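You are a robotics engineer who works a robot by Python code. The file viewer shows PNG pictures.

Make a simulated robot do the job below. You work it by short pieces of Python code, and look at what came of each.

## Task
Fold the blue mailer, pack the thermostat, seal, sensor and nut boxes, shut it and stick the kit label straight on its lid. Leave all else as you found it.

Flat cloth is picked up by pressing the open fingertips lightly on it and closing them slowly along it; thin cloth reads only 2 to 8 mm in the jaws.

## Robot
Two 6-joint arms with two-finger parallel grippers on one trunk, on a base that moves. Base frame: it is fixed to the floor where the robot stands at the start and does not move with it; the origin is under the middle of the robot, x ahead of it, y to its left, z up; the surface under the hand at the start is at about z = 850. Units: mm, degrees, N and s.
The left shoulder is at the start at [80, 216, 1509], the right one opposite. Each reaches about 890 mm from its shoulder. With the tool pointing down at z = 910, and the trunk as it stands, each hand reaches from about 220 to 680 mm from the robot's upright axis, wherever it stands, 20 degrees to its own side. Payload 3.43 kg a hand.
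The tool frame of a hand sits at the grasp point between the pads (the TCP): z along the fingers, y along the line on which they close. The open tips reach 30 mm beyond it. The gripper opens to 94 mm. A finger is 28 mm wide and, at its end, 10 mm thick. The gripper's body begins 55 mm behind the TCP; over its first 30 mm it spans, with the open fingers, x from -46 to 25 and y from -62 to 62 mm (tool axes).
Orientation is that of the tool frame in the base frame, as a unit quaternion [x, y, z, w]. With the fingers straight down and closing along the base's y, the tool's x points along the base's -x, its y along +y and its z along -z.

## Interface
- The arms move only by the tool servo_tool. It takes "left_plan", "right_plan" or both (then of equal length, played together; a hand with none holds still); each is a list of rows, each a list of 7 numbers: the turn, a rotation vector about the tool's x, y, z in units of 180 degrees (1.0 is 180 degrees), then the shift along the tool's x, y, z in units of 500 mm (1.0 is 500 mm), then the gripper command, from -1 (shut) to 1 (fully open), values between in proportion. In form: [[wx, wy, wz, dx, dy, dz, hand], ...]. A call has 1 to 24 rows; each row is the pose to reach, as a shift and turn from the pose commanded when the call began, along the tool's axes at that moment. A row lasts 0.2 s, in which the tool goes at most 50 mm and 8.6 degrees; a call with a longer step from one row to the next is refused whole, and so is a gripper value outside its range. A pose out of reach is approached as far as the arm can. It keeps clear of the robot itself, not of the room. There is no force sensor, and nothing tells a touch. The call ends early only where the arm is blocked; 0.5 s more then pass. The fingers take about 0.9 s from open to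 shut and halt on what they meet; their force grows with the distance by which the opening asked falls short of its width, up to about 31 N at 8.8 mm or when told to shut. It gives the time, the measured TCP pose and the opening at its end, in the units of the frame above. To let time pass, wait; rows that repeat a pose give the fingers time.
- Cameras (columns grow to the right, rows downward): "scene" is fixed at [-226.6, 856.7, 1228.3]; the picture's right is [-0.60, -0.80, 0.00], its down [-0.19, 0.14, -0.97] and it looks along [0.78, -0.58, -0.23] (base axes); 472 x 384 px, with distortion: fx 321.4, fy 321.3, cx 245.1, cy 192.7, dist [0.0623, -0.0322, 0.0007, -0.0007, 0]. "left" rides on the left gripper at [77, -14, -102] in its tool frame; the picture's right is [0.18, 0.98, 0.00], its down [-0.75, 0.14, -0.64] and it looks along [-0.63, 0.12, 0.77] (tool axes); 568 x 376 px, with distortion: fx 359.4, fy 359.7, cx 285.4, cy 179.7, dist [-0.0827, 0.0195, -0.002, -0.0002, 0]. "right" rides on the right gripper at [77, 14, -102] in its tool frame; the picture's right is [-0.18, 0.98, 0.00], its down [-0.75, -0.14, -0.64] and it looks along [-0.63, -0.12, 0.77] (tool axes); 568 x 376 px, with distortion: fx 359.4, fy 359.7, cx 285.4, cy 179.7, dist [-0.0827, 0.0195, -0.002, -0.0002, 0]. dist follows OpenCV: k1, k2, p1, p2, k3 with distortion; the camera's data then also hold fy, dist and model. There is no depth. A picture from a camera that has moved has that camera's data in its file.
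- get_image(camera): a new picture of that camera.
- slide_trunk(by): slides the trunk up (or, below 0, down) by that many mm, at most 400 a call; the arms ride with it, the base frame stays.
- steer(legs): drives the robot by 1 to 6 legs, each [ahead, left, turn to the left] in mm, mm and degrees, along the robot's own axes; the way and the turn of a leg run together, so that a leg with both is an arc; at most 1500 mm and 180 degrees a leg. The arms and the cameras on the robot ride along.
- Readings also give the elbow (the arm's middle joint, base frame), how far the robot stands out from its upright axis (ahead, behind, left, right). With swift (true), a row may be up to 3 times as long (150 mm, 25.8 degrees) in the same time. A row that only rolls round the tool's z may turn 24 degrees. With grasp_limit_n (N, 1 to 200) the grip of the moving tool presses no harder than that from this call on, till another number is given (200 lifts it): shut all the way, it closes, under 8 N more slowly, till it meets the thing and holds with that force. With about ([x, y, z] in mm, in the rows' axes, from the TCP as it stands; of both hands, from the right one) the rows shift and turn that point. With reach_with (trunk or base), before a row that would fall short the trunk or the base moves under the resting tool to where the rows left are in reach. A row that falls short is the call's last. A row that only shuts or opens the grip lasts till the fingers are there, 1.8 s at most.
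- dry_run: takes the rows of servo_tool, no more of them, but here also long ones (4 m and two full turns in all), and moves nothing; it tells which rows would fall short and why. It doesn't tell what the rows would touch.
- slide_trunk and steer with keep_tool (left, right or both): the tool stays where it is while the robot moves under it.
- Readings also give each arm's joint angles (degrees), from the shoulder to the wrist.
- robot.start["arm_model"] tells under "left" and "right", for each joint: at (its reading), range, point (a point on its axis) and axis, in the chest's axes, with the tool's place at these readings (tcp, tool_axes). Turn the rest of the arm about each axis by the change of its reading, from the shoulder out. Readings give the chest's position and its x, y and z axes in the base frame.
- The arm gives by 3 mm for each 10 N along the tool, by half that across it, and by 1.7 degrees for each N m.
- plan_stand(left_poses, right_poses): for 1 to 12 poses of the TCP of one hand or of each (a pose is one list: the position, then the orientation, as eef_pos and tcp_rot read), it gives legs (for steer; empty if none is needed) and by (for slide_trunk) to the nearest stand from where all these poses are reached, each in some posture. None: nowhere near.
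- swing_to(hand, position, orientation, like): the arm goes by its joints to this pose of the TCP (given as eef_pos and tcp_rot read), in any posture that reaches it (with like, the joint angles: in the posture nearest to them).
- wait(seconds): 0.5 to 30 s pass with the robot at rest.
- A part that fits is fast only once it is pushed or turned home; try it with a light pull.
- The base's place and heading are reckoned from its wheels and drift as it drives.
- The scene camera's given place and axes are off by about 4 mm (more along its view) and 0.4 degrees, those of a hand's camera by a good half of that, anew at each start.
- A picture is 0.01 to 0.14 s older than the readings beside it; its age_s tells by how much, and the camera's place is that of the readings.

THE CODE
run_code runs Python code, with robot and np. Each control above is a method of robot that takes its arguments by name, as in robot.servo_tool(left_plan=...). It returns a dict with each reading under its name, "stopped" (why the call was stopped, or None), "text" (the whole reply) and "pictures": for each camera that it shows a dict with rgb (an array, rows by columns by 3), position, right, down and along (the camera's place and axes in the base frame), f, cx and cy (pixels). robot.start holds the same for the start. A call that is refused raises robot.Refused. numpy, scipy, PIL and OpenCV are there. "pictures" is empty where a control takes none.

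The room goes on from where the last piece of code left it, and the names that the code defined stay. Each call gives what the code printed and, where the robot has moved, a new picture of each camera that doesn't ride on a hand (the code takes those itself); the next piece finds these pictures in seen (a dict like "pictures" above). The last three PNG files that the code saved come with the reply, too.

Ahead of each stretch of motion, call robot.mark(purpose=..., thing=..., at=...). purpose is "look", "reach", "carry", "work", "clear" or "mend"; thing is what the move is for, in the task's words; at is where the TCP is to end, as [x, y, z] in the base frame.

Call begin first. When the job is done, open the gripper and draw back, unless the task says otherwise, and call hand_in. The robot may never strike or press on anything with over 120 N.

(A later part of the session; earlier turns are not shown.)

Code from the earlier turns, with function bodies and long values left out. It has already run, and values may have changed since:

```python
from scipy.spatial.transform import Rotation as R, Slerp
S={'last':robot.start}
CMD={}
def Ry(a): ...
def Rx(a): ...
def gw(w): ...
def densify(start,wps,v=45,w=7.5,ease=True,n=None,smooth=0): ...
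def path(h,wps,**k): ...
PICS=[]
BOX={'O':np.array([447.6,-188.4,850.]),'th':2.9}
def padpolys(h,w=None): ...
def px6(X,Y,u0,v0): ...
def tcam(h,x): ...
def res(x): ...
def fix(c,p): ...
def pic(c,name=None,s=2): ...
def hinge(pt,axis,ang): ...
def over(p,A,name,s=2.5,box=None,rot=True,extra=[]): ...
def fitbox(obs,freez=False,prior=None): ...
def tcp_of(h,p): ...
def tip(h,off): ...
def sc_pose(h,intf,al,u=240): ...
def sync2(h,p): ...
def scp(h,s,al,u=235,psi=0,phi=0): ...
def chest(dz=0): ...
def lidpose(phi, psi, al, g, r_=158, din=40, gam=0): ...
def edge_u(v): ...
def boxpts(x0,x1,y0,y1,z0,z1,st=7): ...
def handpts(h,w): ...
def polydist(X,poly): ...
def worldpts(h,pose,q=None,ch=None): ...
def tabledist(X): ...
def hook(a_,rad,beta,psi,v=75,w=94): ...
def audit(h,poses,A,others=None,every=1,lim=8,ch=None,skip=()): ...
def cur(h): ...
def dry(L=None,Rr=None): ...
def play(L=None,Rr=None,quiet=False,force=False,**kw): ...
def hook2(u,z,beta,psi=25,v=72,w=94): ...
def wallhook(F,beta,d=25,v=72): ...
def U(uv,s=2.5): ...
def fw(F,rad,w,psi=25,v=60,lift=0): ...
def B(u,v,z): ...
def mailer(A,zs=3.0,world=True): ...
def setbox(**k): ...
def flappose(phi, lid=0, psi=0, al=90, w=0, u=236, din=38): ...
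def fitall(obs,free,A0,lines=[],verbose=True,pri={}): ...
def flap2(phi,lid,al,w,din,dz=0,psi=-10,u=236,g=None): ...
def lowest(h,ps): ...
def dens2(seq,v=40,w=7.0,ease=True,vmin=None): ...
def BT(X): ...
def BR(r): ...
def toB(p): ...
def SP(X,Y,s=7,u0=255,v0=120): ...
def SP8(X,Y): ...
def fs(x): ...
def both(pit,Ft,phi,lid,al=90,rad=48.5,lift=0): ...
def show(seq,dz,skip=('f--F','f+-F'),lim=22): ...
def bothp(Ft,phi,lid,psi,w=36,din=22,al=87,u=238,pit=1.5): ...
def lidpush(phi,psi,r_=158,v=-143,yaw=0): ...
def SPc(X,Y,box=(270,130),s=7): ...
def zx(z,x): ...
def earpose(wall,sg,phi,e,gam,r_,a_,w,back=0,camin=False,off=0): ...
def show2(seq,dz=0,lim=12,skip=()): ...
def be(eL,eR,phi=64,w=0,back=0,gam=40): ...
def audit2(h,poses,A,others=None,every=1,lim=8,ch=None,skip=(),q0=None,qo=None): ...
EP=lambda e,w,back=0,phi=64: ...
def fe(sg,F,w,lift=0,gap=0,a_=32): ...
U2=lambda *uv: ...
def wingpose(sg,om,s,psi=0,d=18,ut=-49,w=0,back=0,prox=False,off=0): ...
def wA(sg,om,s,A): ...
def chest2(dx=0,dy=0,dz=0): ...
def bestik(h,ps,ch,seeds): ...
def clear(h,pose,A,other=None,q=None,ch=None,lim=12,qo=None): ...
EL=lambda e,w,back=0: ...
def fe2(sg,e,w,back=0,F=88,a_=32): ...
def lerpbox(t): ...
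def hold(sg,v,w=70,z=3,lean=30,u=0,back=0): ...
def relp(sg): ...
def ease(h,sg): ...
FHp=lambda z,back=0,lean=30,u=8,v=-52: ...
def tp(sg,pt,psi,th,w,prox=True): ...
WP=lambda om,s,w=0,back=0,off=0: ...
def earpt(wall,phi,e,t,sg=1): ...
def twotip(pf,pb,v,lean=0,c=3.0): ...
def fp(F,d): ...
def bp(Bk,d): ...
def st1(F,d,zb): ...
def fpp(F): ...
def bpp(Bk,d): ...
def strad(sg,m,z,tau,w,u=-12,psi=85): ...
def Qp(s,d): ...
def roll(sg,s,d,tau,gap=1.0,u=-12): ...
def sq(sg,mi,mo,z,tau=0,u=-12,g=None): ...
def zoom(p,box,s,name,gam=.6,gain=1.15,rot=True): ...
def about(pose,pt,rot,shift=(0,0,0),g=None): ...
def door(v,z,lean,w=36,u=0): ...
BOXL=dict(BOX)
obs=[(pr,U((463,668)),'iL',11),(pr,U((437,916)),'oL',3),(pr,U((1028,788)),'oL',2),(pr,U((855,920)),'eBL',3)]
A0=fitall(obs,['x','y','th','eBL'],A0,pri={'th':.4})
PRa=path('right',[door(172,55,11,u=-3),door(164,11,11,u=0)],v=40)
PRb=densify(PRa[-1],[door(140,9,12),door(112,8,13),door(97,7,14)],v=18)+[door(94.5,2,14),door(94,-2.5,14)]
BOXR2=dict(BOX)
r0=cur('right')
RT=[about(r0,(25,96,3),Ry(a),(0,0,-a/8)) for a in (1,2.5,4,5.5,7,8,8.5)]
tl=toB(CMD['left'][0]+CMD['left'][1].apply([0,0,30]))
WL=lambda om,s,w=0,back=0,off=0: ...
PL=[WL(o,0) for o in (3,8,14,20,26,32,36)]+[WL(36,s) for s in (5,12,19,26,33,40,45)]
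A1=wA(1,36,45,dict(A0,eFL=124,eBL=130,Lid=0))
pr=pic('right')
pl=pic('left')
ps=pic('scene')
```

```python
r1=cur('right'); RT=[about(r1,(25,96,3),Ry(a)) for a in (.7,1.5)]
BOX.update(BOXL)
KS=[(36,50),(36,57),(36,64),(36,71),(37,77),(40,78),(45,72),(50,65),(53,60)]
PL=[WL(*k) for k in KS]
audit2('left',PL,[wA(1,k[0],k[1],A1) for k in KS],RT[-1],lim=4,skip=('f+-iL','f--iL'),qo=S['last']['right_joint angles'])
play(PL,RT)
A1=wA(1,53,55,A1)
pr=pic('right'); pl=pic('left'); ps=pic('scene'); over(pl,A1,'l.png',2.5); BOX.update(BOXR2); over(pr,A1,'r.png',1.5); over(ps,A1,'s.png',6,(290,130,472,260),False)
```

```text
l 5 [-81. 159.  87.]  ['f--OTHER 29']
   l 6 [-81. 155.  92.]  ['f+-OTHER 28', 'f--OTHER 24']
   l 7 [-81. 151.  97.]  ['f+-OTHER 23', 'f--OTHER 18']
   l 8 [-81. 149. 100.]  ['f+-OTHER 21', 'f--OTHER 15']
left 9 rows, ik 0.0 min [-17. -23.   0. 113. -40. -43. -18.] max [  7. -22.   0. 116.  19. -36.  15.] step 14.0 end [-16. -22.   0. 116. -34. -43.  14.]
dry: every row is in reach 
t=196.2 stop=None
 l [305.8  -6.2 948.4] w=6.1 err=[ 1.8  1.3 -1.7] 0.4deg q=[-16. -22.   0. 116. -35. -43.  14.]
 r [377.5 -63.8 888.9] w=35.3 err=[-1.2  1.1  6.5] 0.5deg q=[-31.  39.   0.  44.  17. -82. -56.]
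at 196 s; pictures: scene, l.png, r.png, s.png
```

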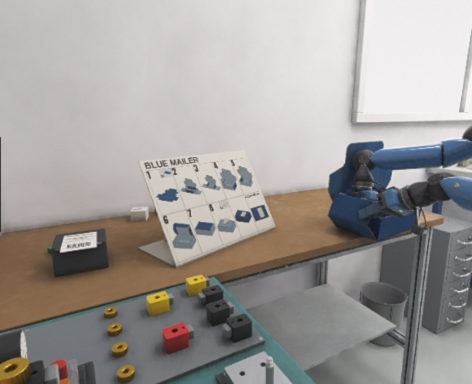

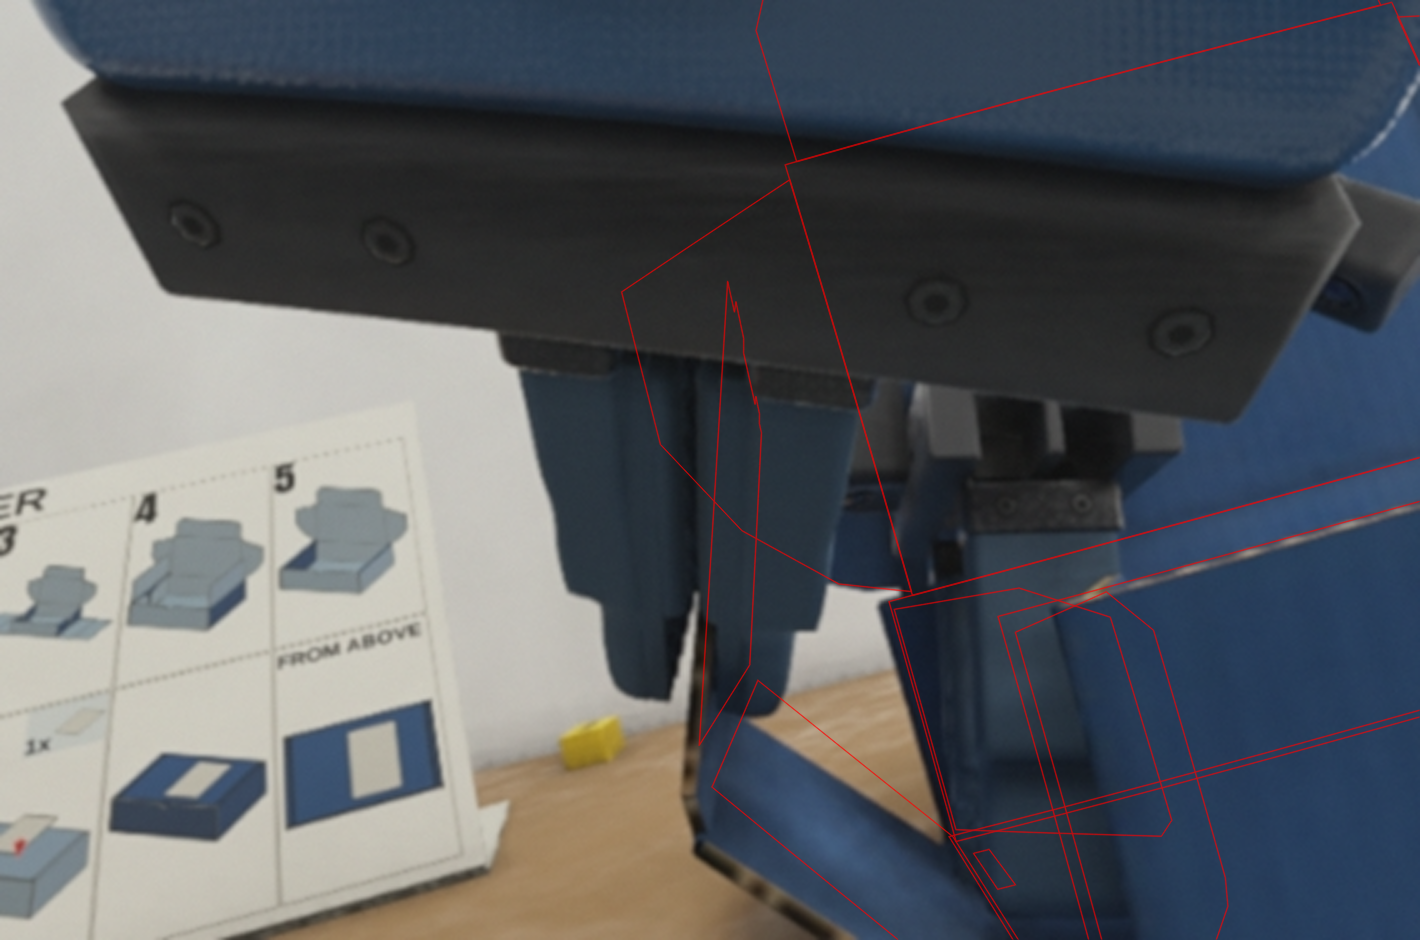

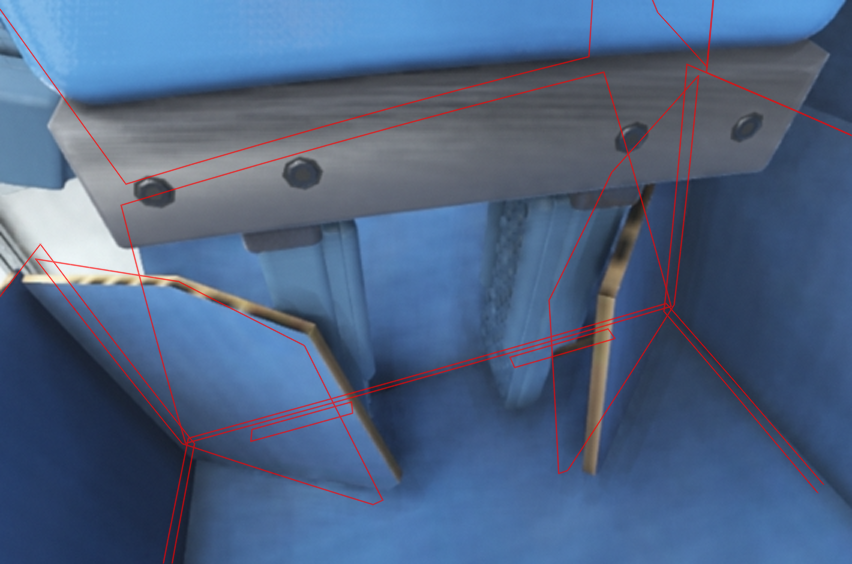

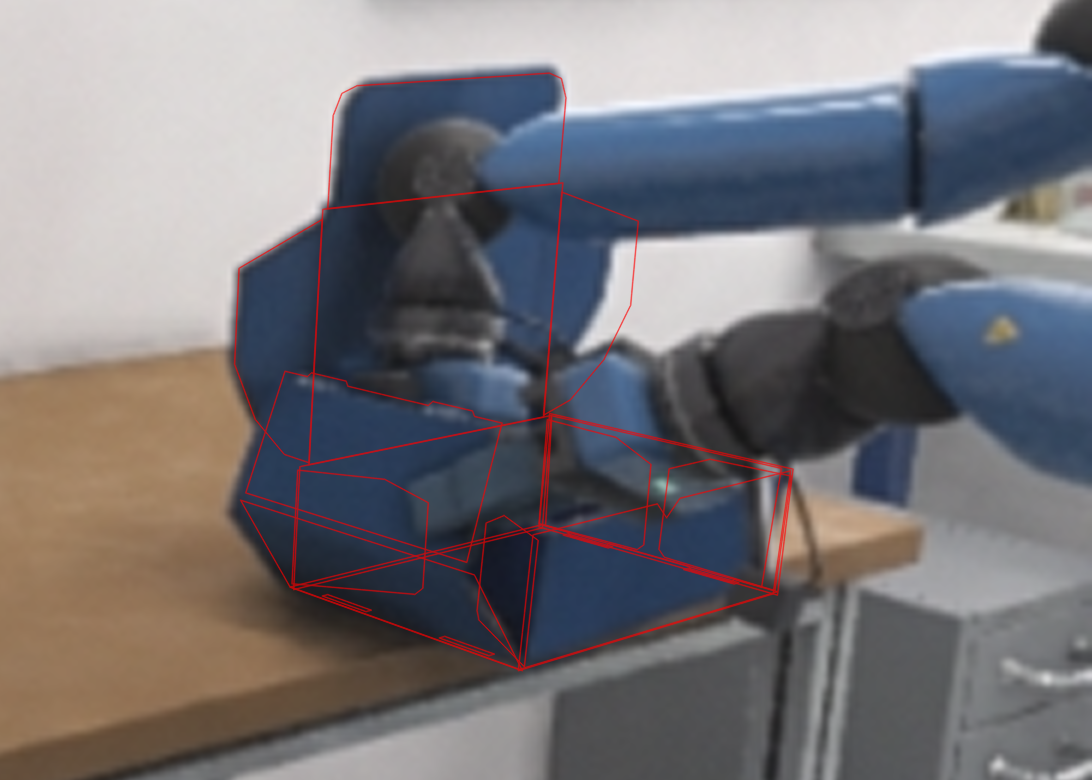

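```python
PICL_card=[p for c,p in PICS if c=='left'][-2:]
r0=cur('right'); print(np.round(toB(r0[0]+r0[1].apply([12,0,30])),1))
def doort(v,z,u,tilt,w): 
    k=door(v,z,14,w,u); k=about(k,(u,v,z),Ry(tilt)); return (k[0],k[1],gw(w) if w>0 else -1.)
k1=doort(94,12,-3,10,36); k2=(k1[0],k1[1],-1.)
PR=[k1,k2]+densify(k2,[doort(80,10,-7,10,0),doort(44,9,-7,10,0),doort(10,11,-2,7,24),doort(-30,9,10,1,56),doort(-40,6,11,0,56)],v=26)+[doort(-40,1.5,11,0,56),doort(-40,-2,11,0,56)]
A2=dict(A1,eFL=88,eBL=88,Lid=1)
audit2('right',PR,A2,cur('left'),lim=5,skip=('f+-e','f--e','f+-base','f--base','f+-table','f--table'),qo=S['last']['left_joint angles'])
robot.mark(purpose='reach',thing='blue mailer: hold its floor farther right',at=list(map(float,PR[-1][0])))
play(None,PR)
pr=pic('right'); pl=pic('left'); ps=pic('scene'); over(pr,A2,'r.png',2); over(ps,A2,'s.png',6,(290,130,472,260),False); BOX.update(BOXL); over(pl,A2,'l.png',2); BOX.update(BOXR2)
```

```text
[-0.6 94.   0.9]
   r 0 [ 3. 98. 44.]  ['f--oL 5', 'body-Lid 0', 'body-FlL 0', 'body-OTHER 21', 'wrist-Lid 0', 'wrist-Tuck 0']
   r 1 [ 3. 98. 44.]  ['body-Lid 0', 'body-FlL 0', 'body-OTHER 21', 'wrist-Lid 0', 'wrist-Tuck 0']
   r 2 [-1. 88. 42.]  ['body-Lid 0', 'body-FlL 0', 'body-OTHER 23', 'wrist-Lid 0', 'wrist-Tuck 1']
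   r 3 [-1. 65. 41.]  ['body-Lid 0', 'wrist-Lid 1', 'wrist-Tuck 1']
   r 4 [-1. 42. 41.]  ['body-Lid 0', 'wrist-Lid 0', 'wrist-Tuck 0']
   r 5 [ 1. 20. 42.]  ['body-Lid 0', 'wrist-Lid 0', 'wrist-Tuck 1']
   r 6 [ 6. -3. 42.]  ['body-Lid 1', 'wrist-Lid 4', 'wrist-Tuck 2']
   r 7 [ 10. -25.  41.]  ['body-Lid 3']
   r 8 [ 11. -36.  38.]  ['body-Lid 5']
   r 9 [ 11. -36.  34.]  ['body-Lid 5']
   r 10 [ 11. -36.  30.]  ['body-Bk 5', 'body-Lid 5']
right 11 rows, ik 0.0 min [-31.  20.   0.  45.  13. -92. -66.] max [-20.  38.   0.  76.  17. -84. -55.] step 6.0 end [-20.  20.   0.  74.  13. -88. -66.]
dry: every row is in reach 
t=199.0 stop=None
 l [304.1  -9.3 947.2] w=6.1 err=[ 0.1 -1.8 -2.9] 0.5deg q=[-16. -22.   0. 115. -34. -42.  14.]
 r [ 372.  -199.1  885.5] w=56.4 err=[-2.1 -0.1  5.5] 0.2deg q=[-20.  19.   0.  76.  13. -90. -66.]
at 199 s; pictures: scene, r.png, s.png, l.png
```

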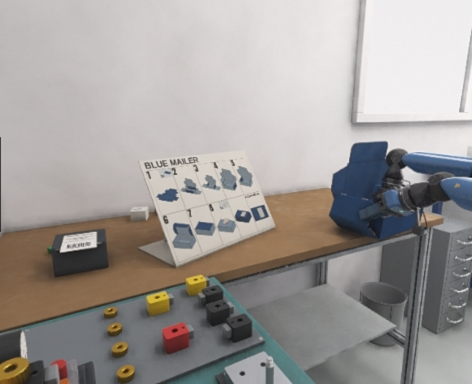

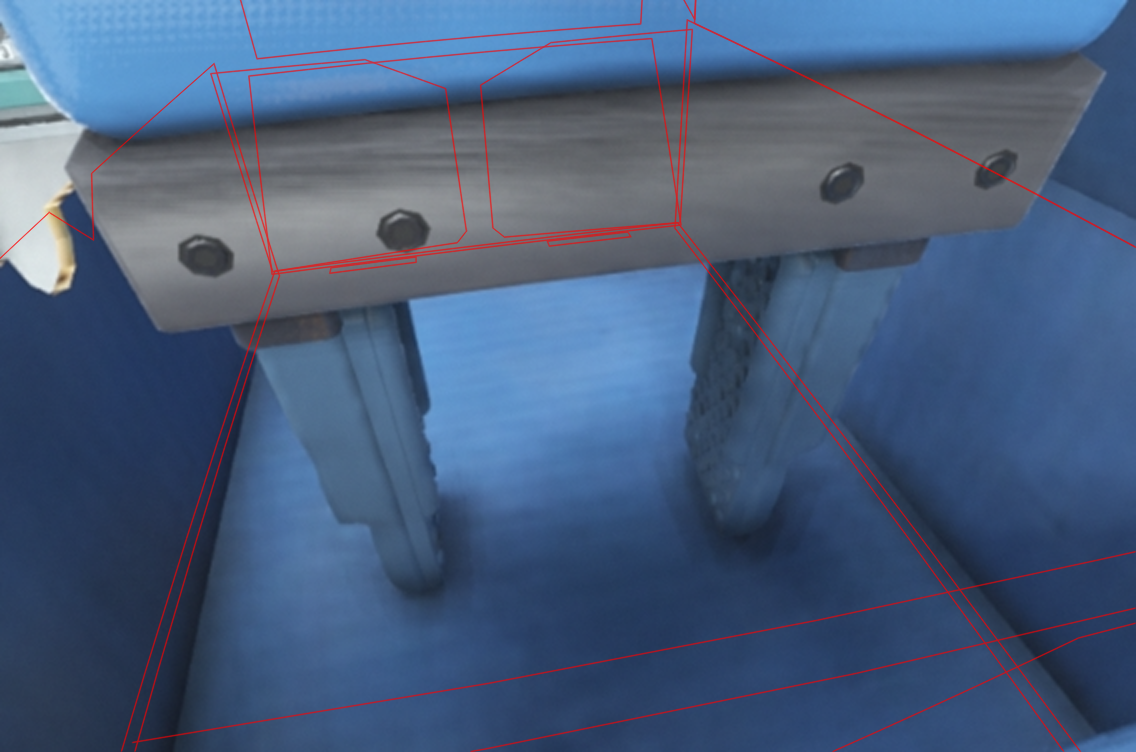

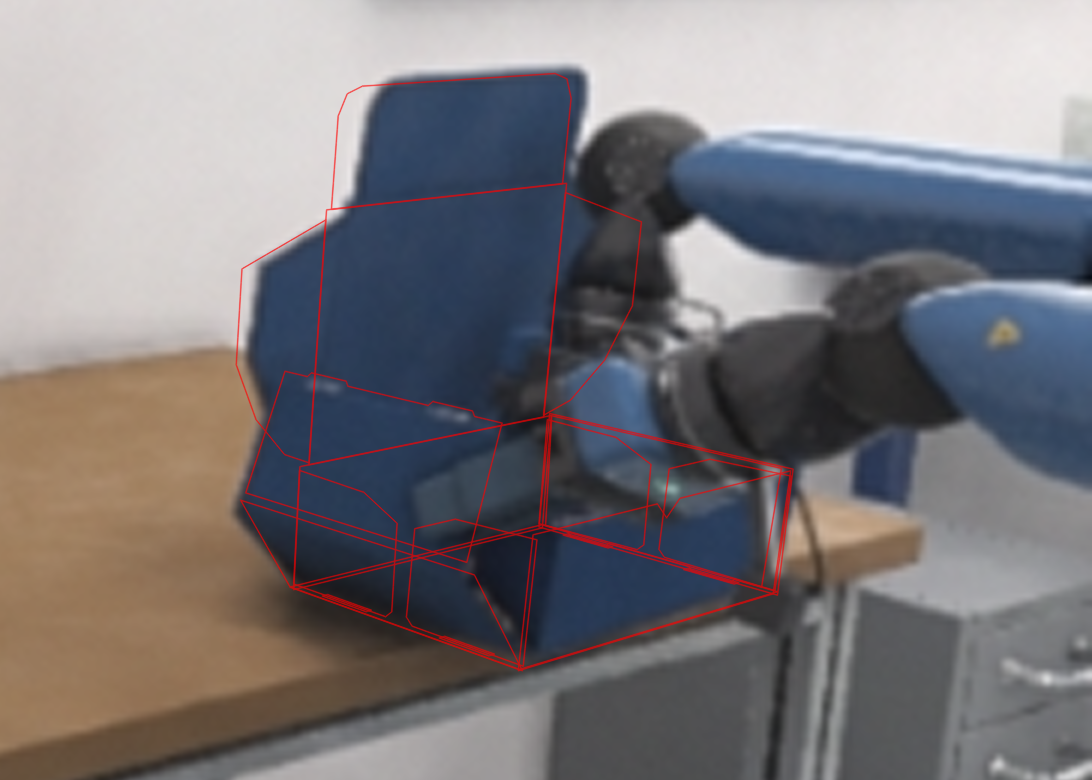

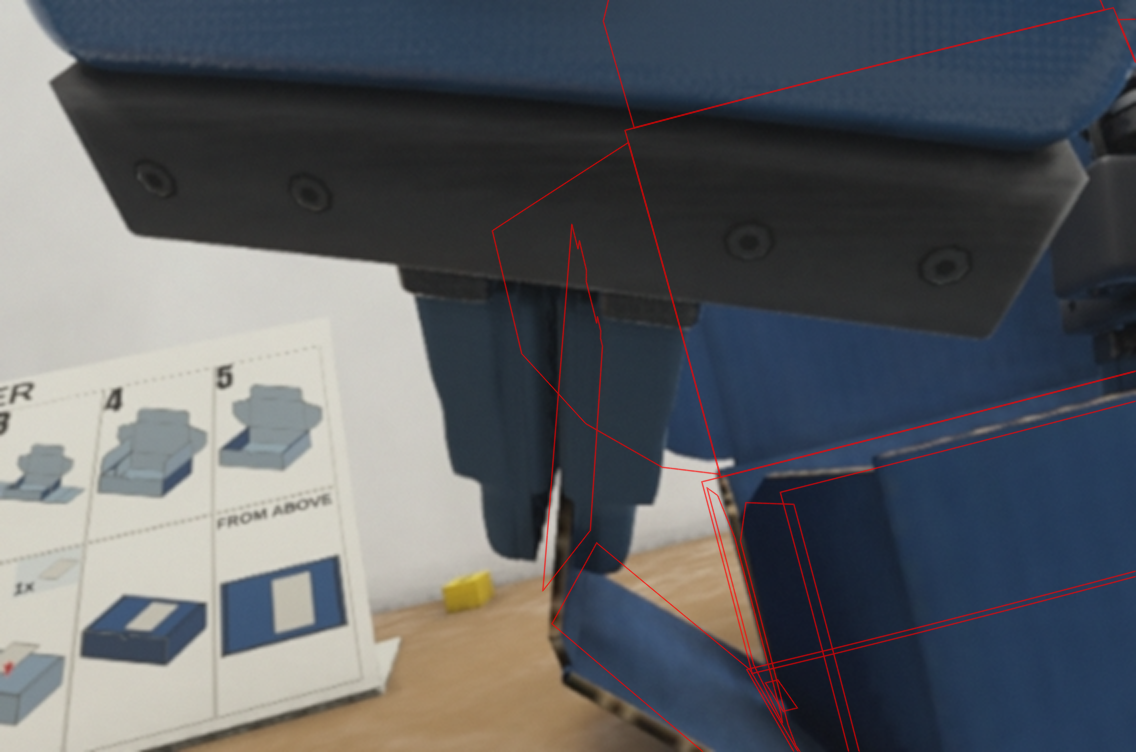

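```python
obs=[(pl,U2(878,460),'F',2),(pl,U2(722,472),'Bk',2),(pl,U2(735,462),'Lid',1),(pl,U2(570,676),'oL',3),(pl,U2(560,645),'iL',0),(pr,U2(62,288),'F',4),(pl,U2(750,490),'eFL',3),(pl,U2(766,668),'oL',1)]
lines=[(pr,U2(250,400),'base',0,3),(pr,U2(175,750),'base',0,3),(pr,U2(840,420),'base',1,2),(pr,U2(1095,735),'base',1,2),(pl,U2(1130,392),'F',2,6),(pl,U2(940,745),'F',1,2),(pl,U2(680,743),'oL',0,3),(pl,U2(700,625),'oL',1,2),(pl,U2(568,520),'iL',0,11),(pr,U2(1100,200),'Bk',2,3)]
A3=fitall(obs,['x','y','th','rol','lift','oL','s1L','s2L','F','Bk','eFL'],dict(A2,oL=38,s1L=40,s2L=25,eFL=82),lines,pri={'rol':.5,'lift':1.5})
over(pl,A3,'l.png',2.5); over(pr,A3,'r.png',2); over(ps,A3,'s.png',6,(290,130,472,260),False)
```

```text
{'x': 371.2, 'y': -173.0, 'th': -3.0, 'rol': 2.0, 'lift': -1.8, 'oL': 38.7, 's1L': 45.9, 's2L': 21.4, 'F': 82.4, 'Bk': 82.3, 'eFL': 81.0} res [-2.7 -0.2  0.3  0.3 -2.5 -2.8  2.7 -1.   0.5  1.8  0.4  1.  -0.5 -6.5 -0.2  3.6  1.   0.2 -3.8 -0.6 -5.2  0.8 -1.4  0.7 -0.1  0. ]
at 199 s; pictures: l.png, r.png, s.png
```

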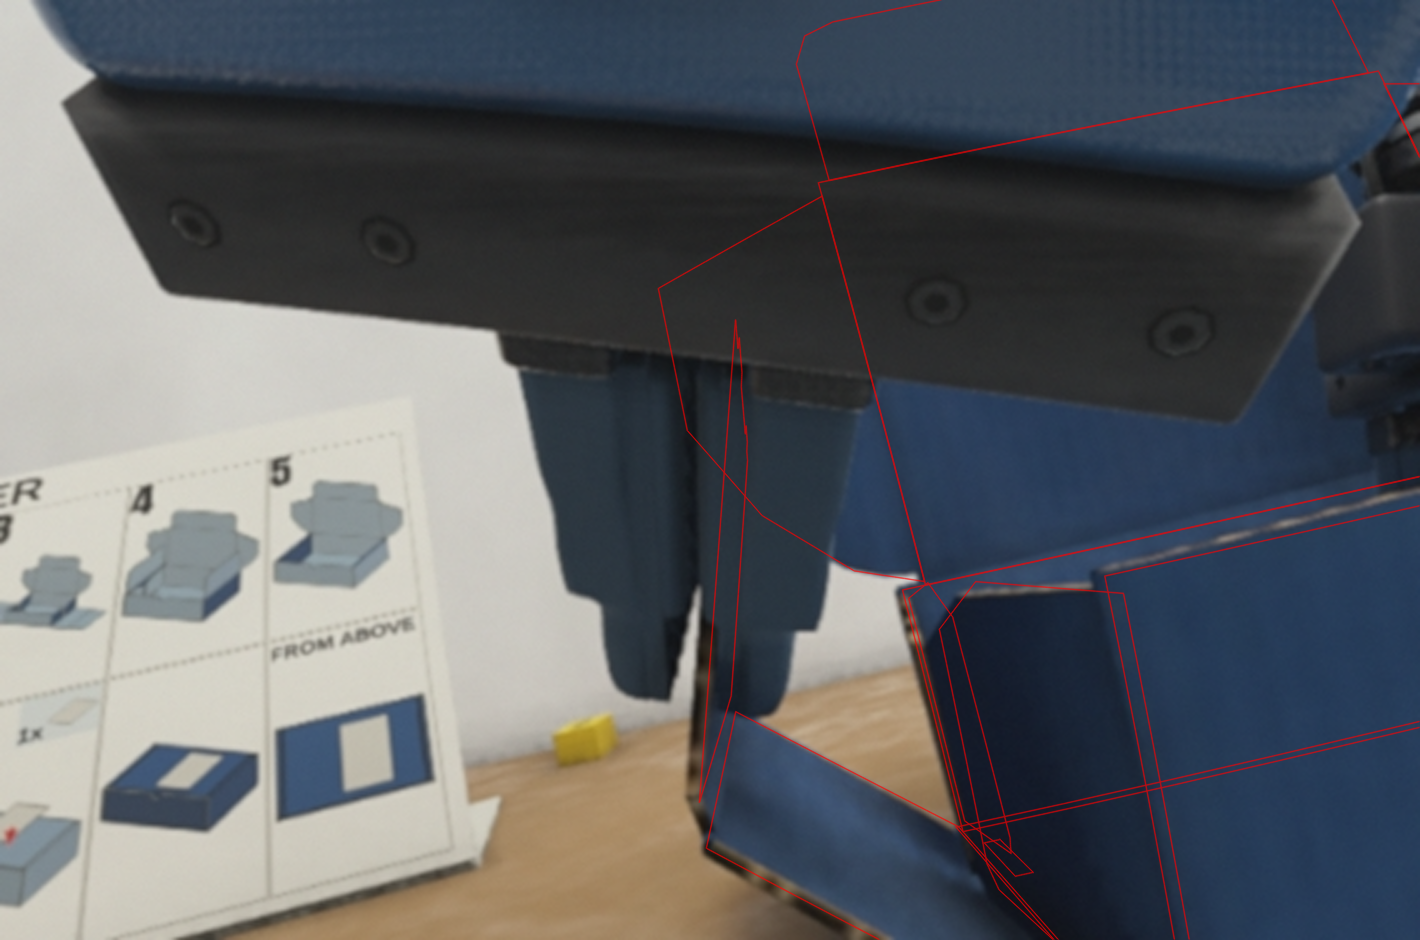

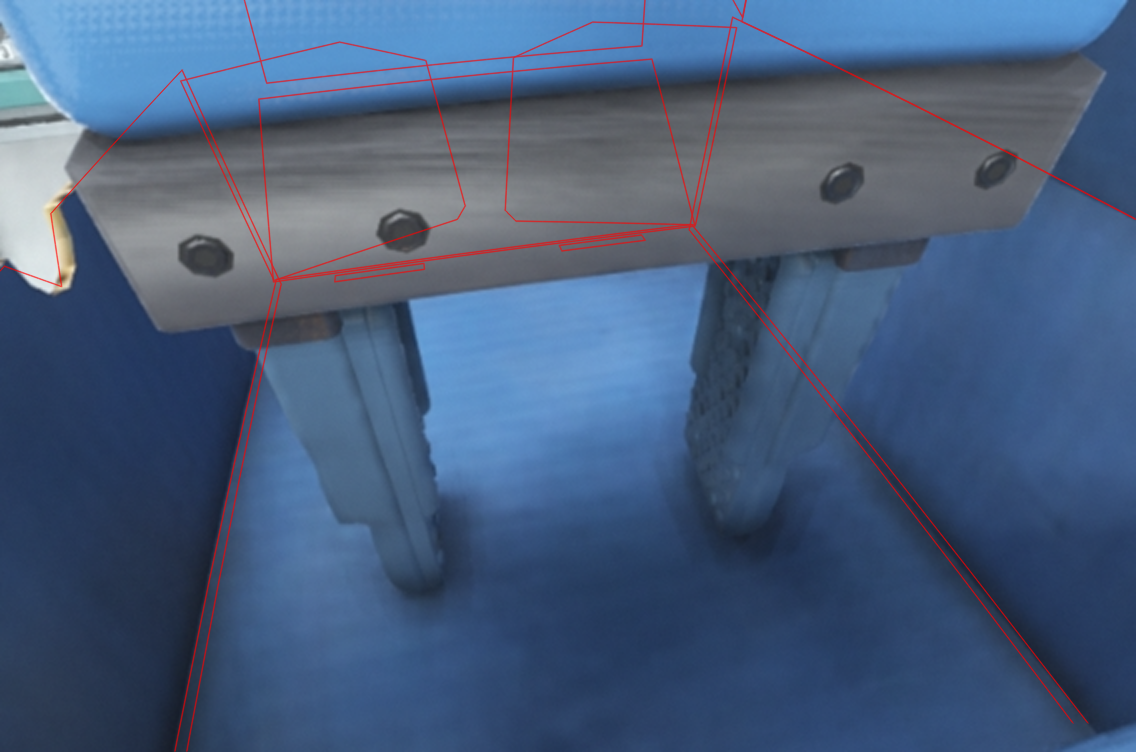

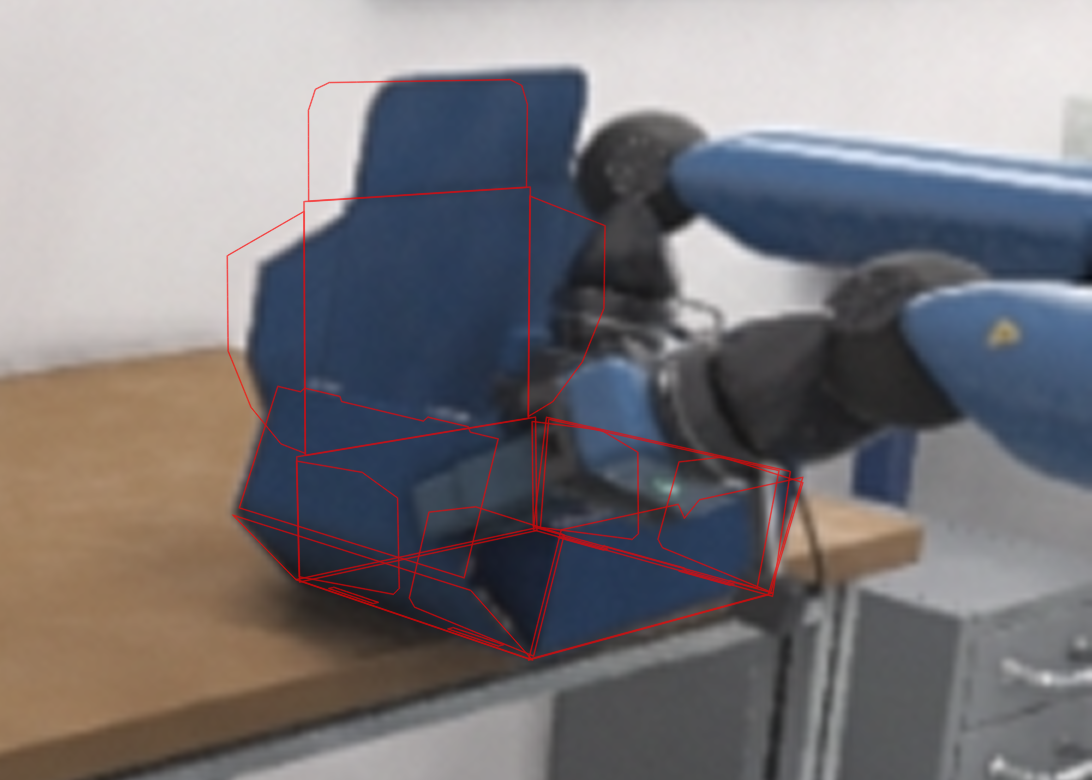

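```python
setbox(rol=0,lift=0)
A3=fitall(obs,['x','y','th','oL','s1L','s2L','F','Bk','eFL','lift'],dict(A2,oL=38,s1L=40,s2L=25,eFL=82,F=87,Bk=87),lines,pri={'F':1,'Bk':1,'lift':1})
A3['Lid']=95-A3['Bk']
over(pl,A3,'l.png',2.5); over(ps,A3,'s.png',6,(290,130,472,260),False)
cam=tcp_of('left',pl); print(toB(cam[0]+cam[1].apply([0,0,30])),tip('left',(0,0,30)),np.round(BR(R.identity()).inv().apply(cam[1].apply([0,1,0])),3))
```

```text
{'x': 371.6, 'y': -173.7, 'th': -2.8, 'oL': 41.4, 's1L': 33.8, 's2L': 31.9, 'F': 82.4, 'Bk': 89.7, 'eFL': 82.0, 'lift': 1.0} res [  1.1  -4.8   0.8  -1.1  -2.1  -3.8  -1.9  -1.8  -0.2  -0.4   1.4  10.   -0.6  -9.4  -1.    2.    1.6   4.1  -7.6 -10.2  -4.2   0.6  -2.1   1.2   0.    1.7]
[-50.  167.6  80.8] [-50.3 166.2  80.7] [0.  0.9 0.4]
at 199 s; pictures: l.png, s.png
```

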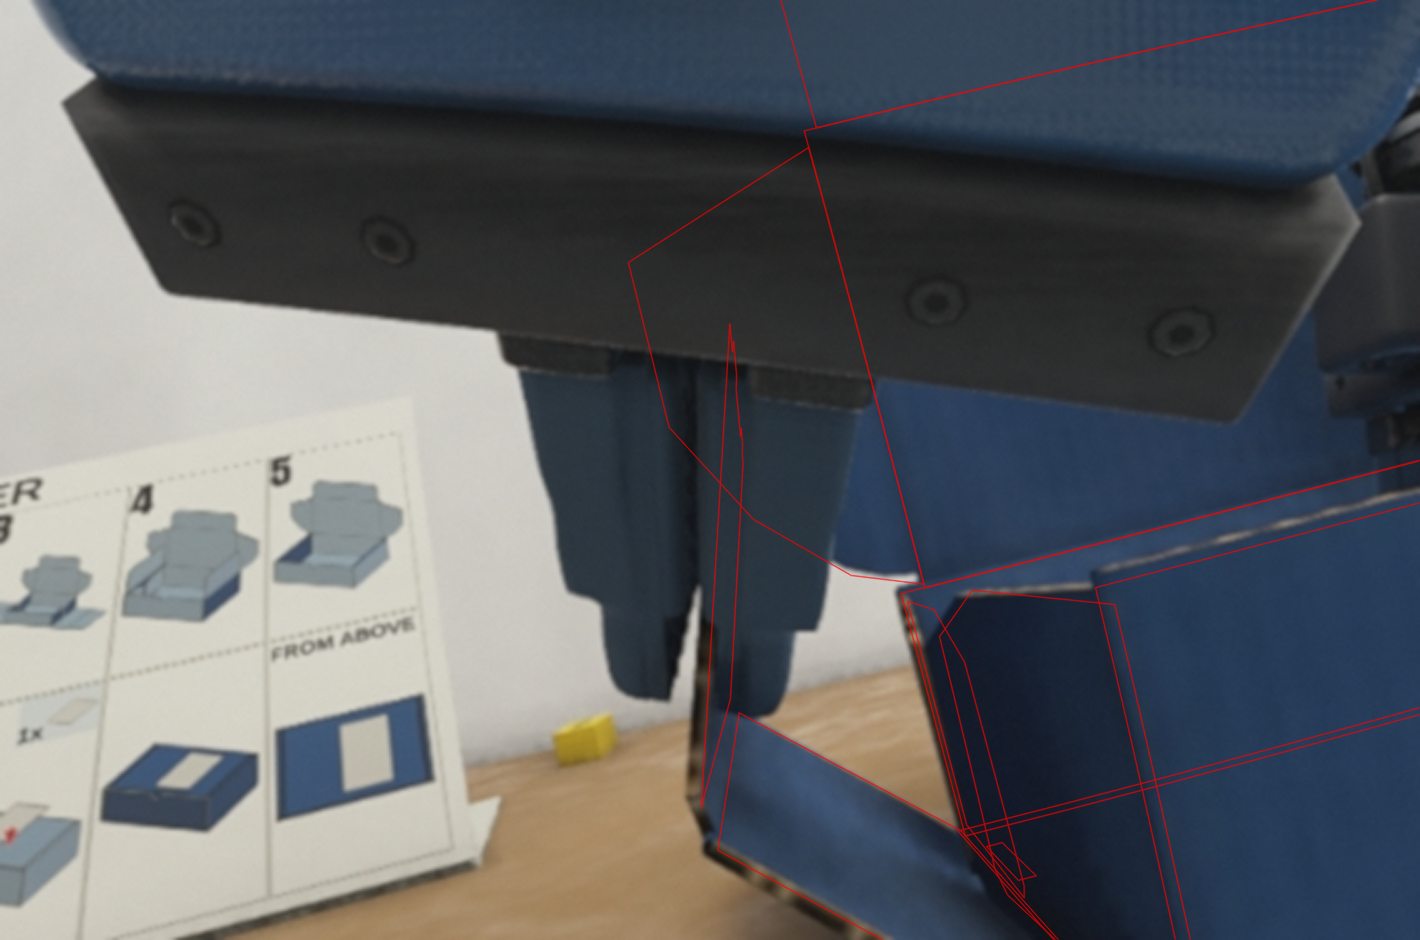

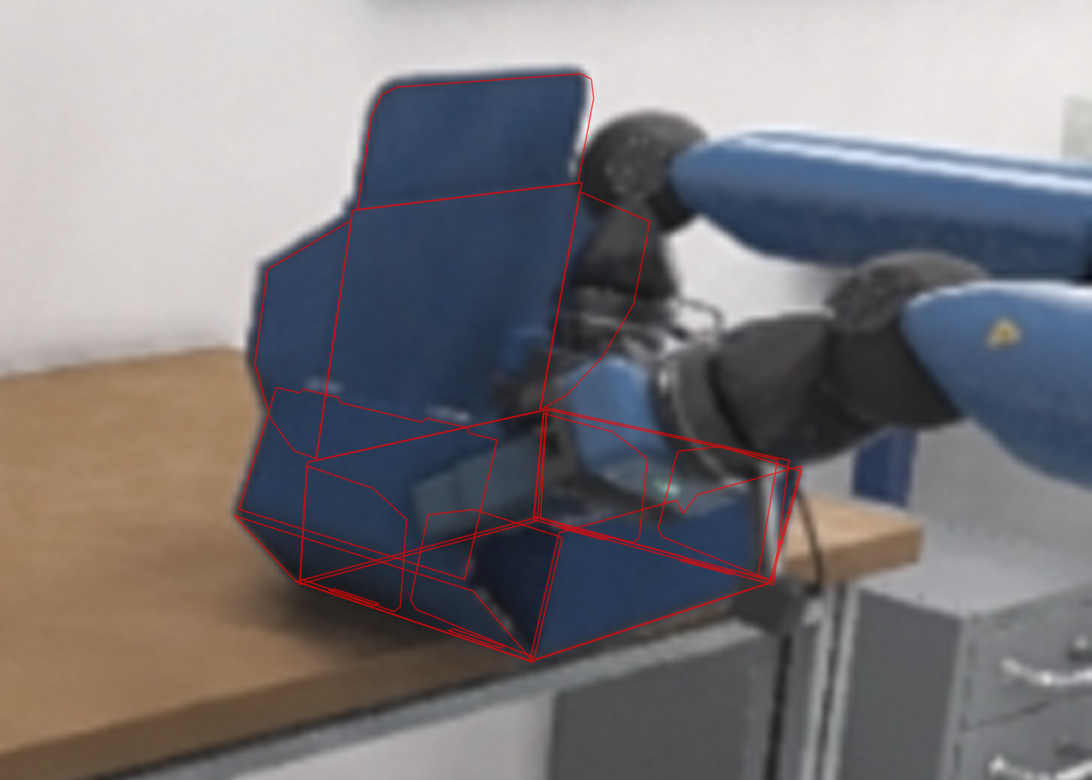

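```python
sync2('left',pl); l0=cur('left'); A0=dict(A3,F=85,Bk=88,Lid=7)
sp=(0,116+75.5*np.cos(np.radians(41))+3.5*np.cos(np.radians(74)),1.5+75.5*np.sin(np.radians(41))+3.5*np.sin(np.radians(74)))
def wl(dom,ds): return about(about(l0,sp,Rx(ds)),(0,116,1.5),Rx(dom))
KS=[(3,-2),(9,-7),(16,-13),(23,-19),(30,-25),(37,-30),(43,-34),(47,-36)]
PL=[wl(*k) for k in KS]
audit2('left',PL,[wA(1,41+k[0],66+k[1],dict(A0,eFL=88,eBL=88)) for k in KS],cur('right'),lim=4,skip=('f+-iL','f--iL'),qo=S['last']['right_joint angles'])
robot.mark(purpose='work',thing='blue mailer: fold the left side wall up',at=list(map(float,PL[-1][0])))
play(PL)
A1=wA(1,88,30,dict(A0,eFL=90,eBL=90))
pr=pic('right'); pl=pic('left'); ps=pic('scene'); over(pl,A1,'l.png',2.5); over(ps,A1,'s.png',6,(290,130,472,260),False); zoom(pl,(180,0,360,140),7,'z.png',.6,1.2)
```

```text
reading vs picture [-0.3 -1.4 -0.1] [ 0.1 -0.   0. ]
left 8 rows, ik 0.0 min [-35. -22.   0. 114. -52. -60.  15.] max [-18. -17.   0. 117. -35. -43.  23.] step 3.0 end [-35. -17.   0. 114. -52. -60.  23.]
dry: every row is in reach 
t=201.1 stop=None
 l [299.5 -70.9 968.7] w=6.1 err=[-1.6  2.5 -1. ] 0.7deg q=[-36. -17.   0. 114. -52. -62.  24.]
 r [ 371.9 -198.7  885.9] w=56.0 err=[-2.2  0.3  5.9] 0.4deg q=[-20.  19.   0.  76.  13. -90. -66.]
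at 201 s; pictures: scene, l.png, s.png, z.png
```

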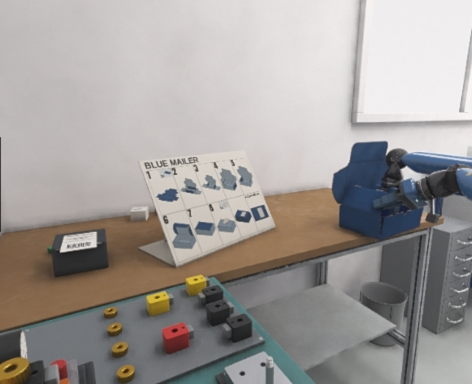

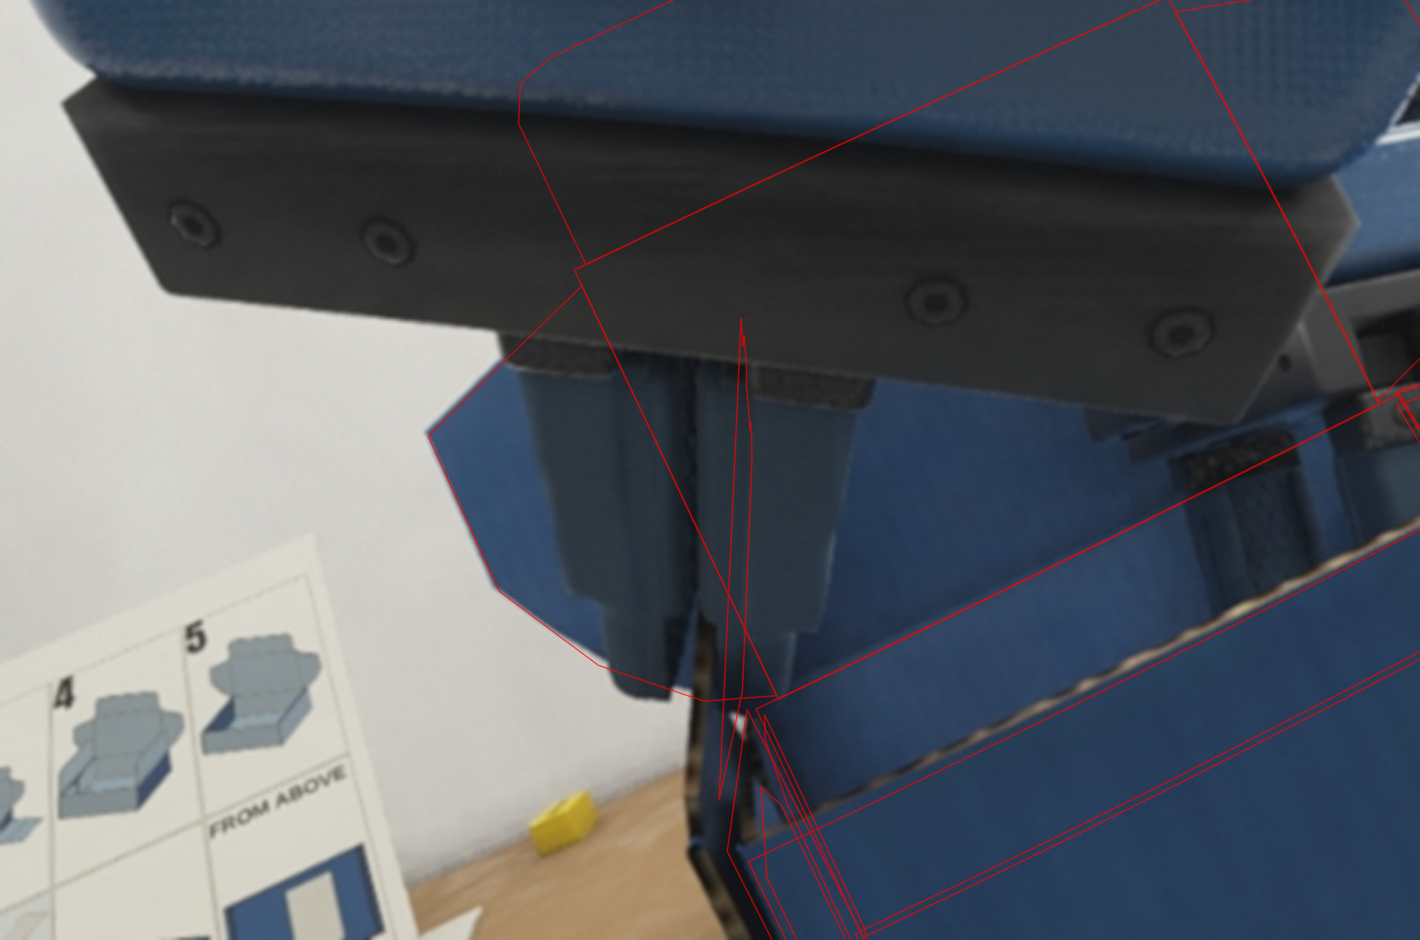

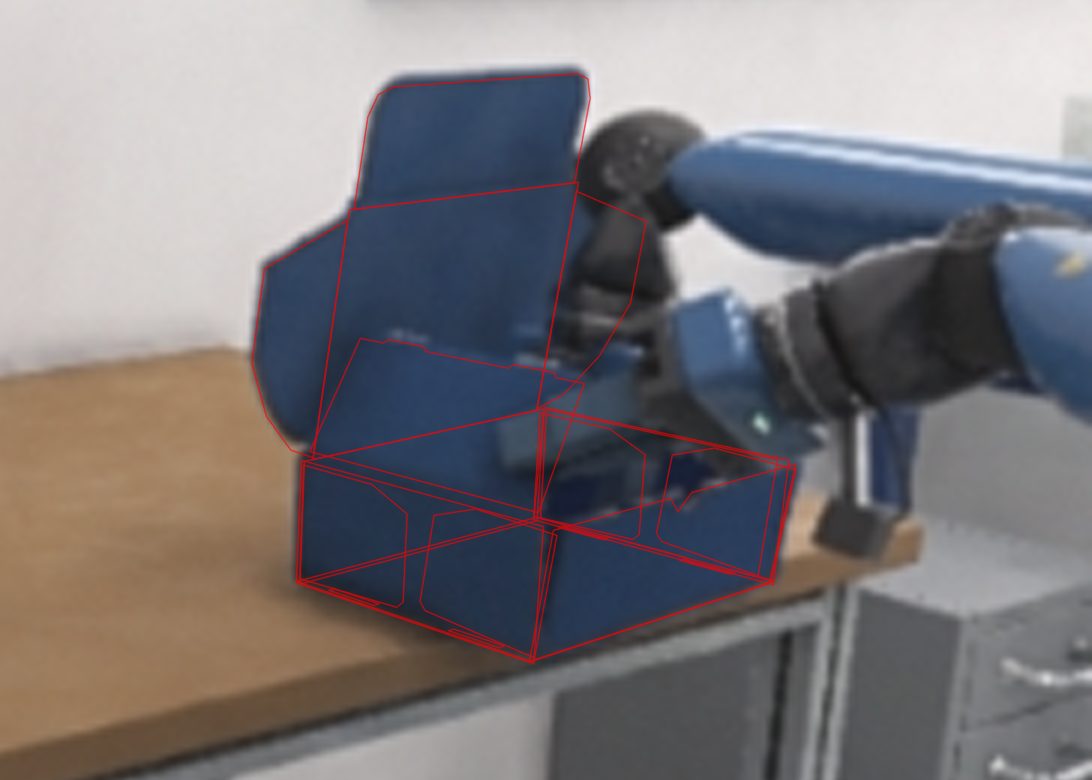

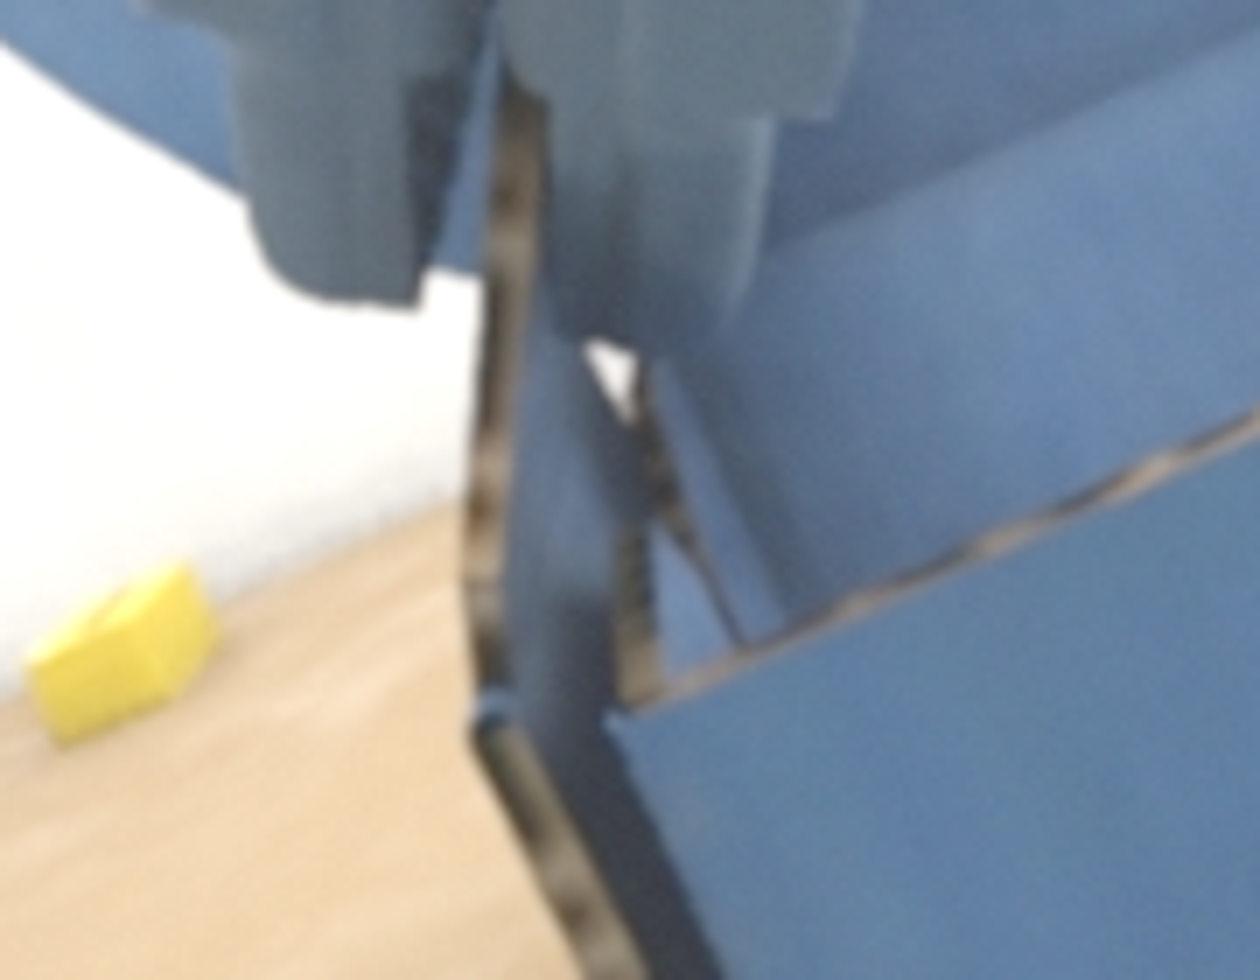

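```python
setbox(lift=0); A0=dict(A1); bb=BR(R.identity())
SOl=strad(1,-100,104,35,94)
l0=cur('left'); sl=Slerp([0,1],R.concatenate([l0[1],SOl[1]]))
PLa=[(l0[0],l0[1],gw(24))]
PLa+=densify(PLa[0],[(l0[0]+bb.apply([-18,6,8]),l0[1],gw(32)),(l0[0]+bb.apply([-42,24,12]),sl(.08),gw(34)),(B(-120,222,132),sl(.45),gw(56)),(B(-76,276,114),sl(.8),gw(86)),SOl],v=40)
Arest=wA(1,46,28,A0)
audit2('left',PLa,Arest,cur('right'),qo=S['last']['right_joint angles'],lim=10)
if dry(PLa):
    robot.mark(purpose='reach',thing='blue mailer: outside of the left inner wall, to roll it over',at=list(map(float,SOl[0])))
    play(PLa)
    pl=pic('left'); ps=pic('scene'); over(pl,A0,'l.png',2.5); over(ps,A0,'s.png',6,(290,130,472,260),False)
```

```text
left 14 rows, ik 0.0 min [ -36.  -25.    0.   82.  -52. -109.  -24.] max [ 25.  19.   0. 131.  36. -60.  23.] step 14.0 end [  24.   19.    0.   82.   36. -109.  -15.]
dry: every row is in reach 
dry: every row is in reach 
t=205.6 stop=None
 l [369.2  99.9 951.4] w=92.4 err=[-1.1  1.6 -0.1] 0.8deg q=[  24.   19.    0.   83.   35. -110.  -15.]
 r [ 370.8 -198.5  883.9] w=56.5 err=[-3.3  0.5  3.9] 0.2deg q=[-20.  19.   0.  76.  13. -90. -66.]
at 206 s; pictures: scene, l.png, s.png
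```

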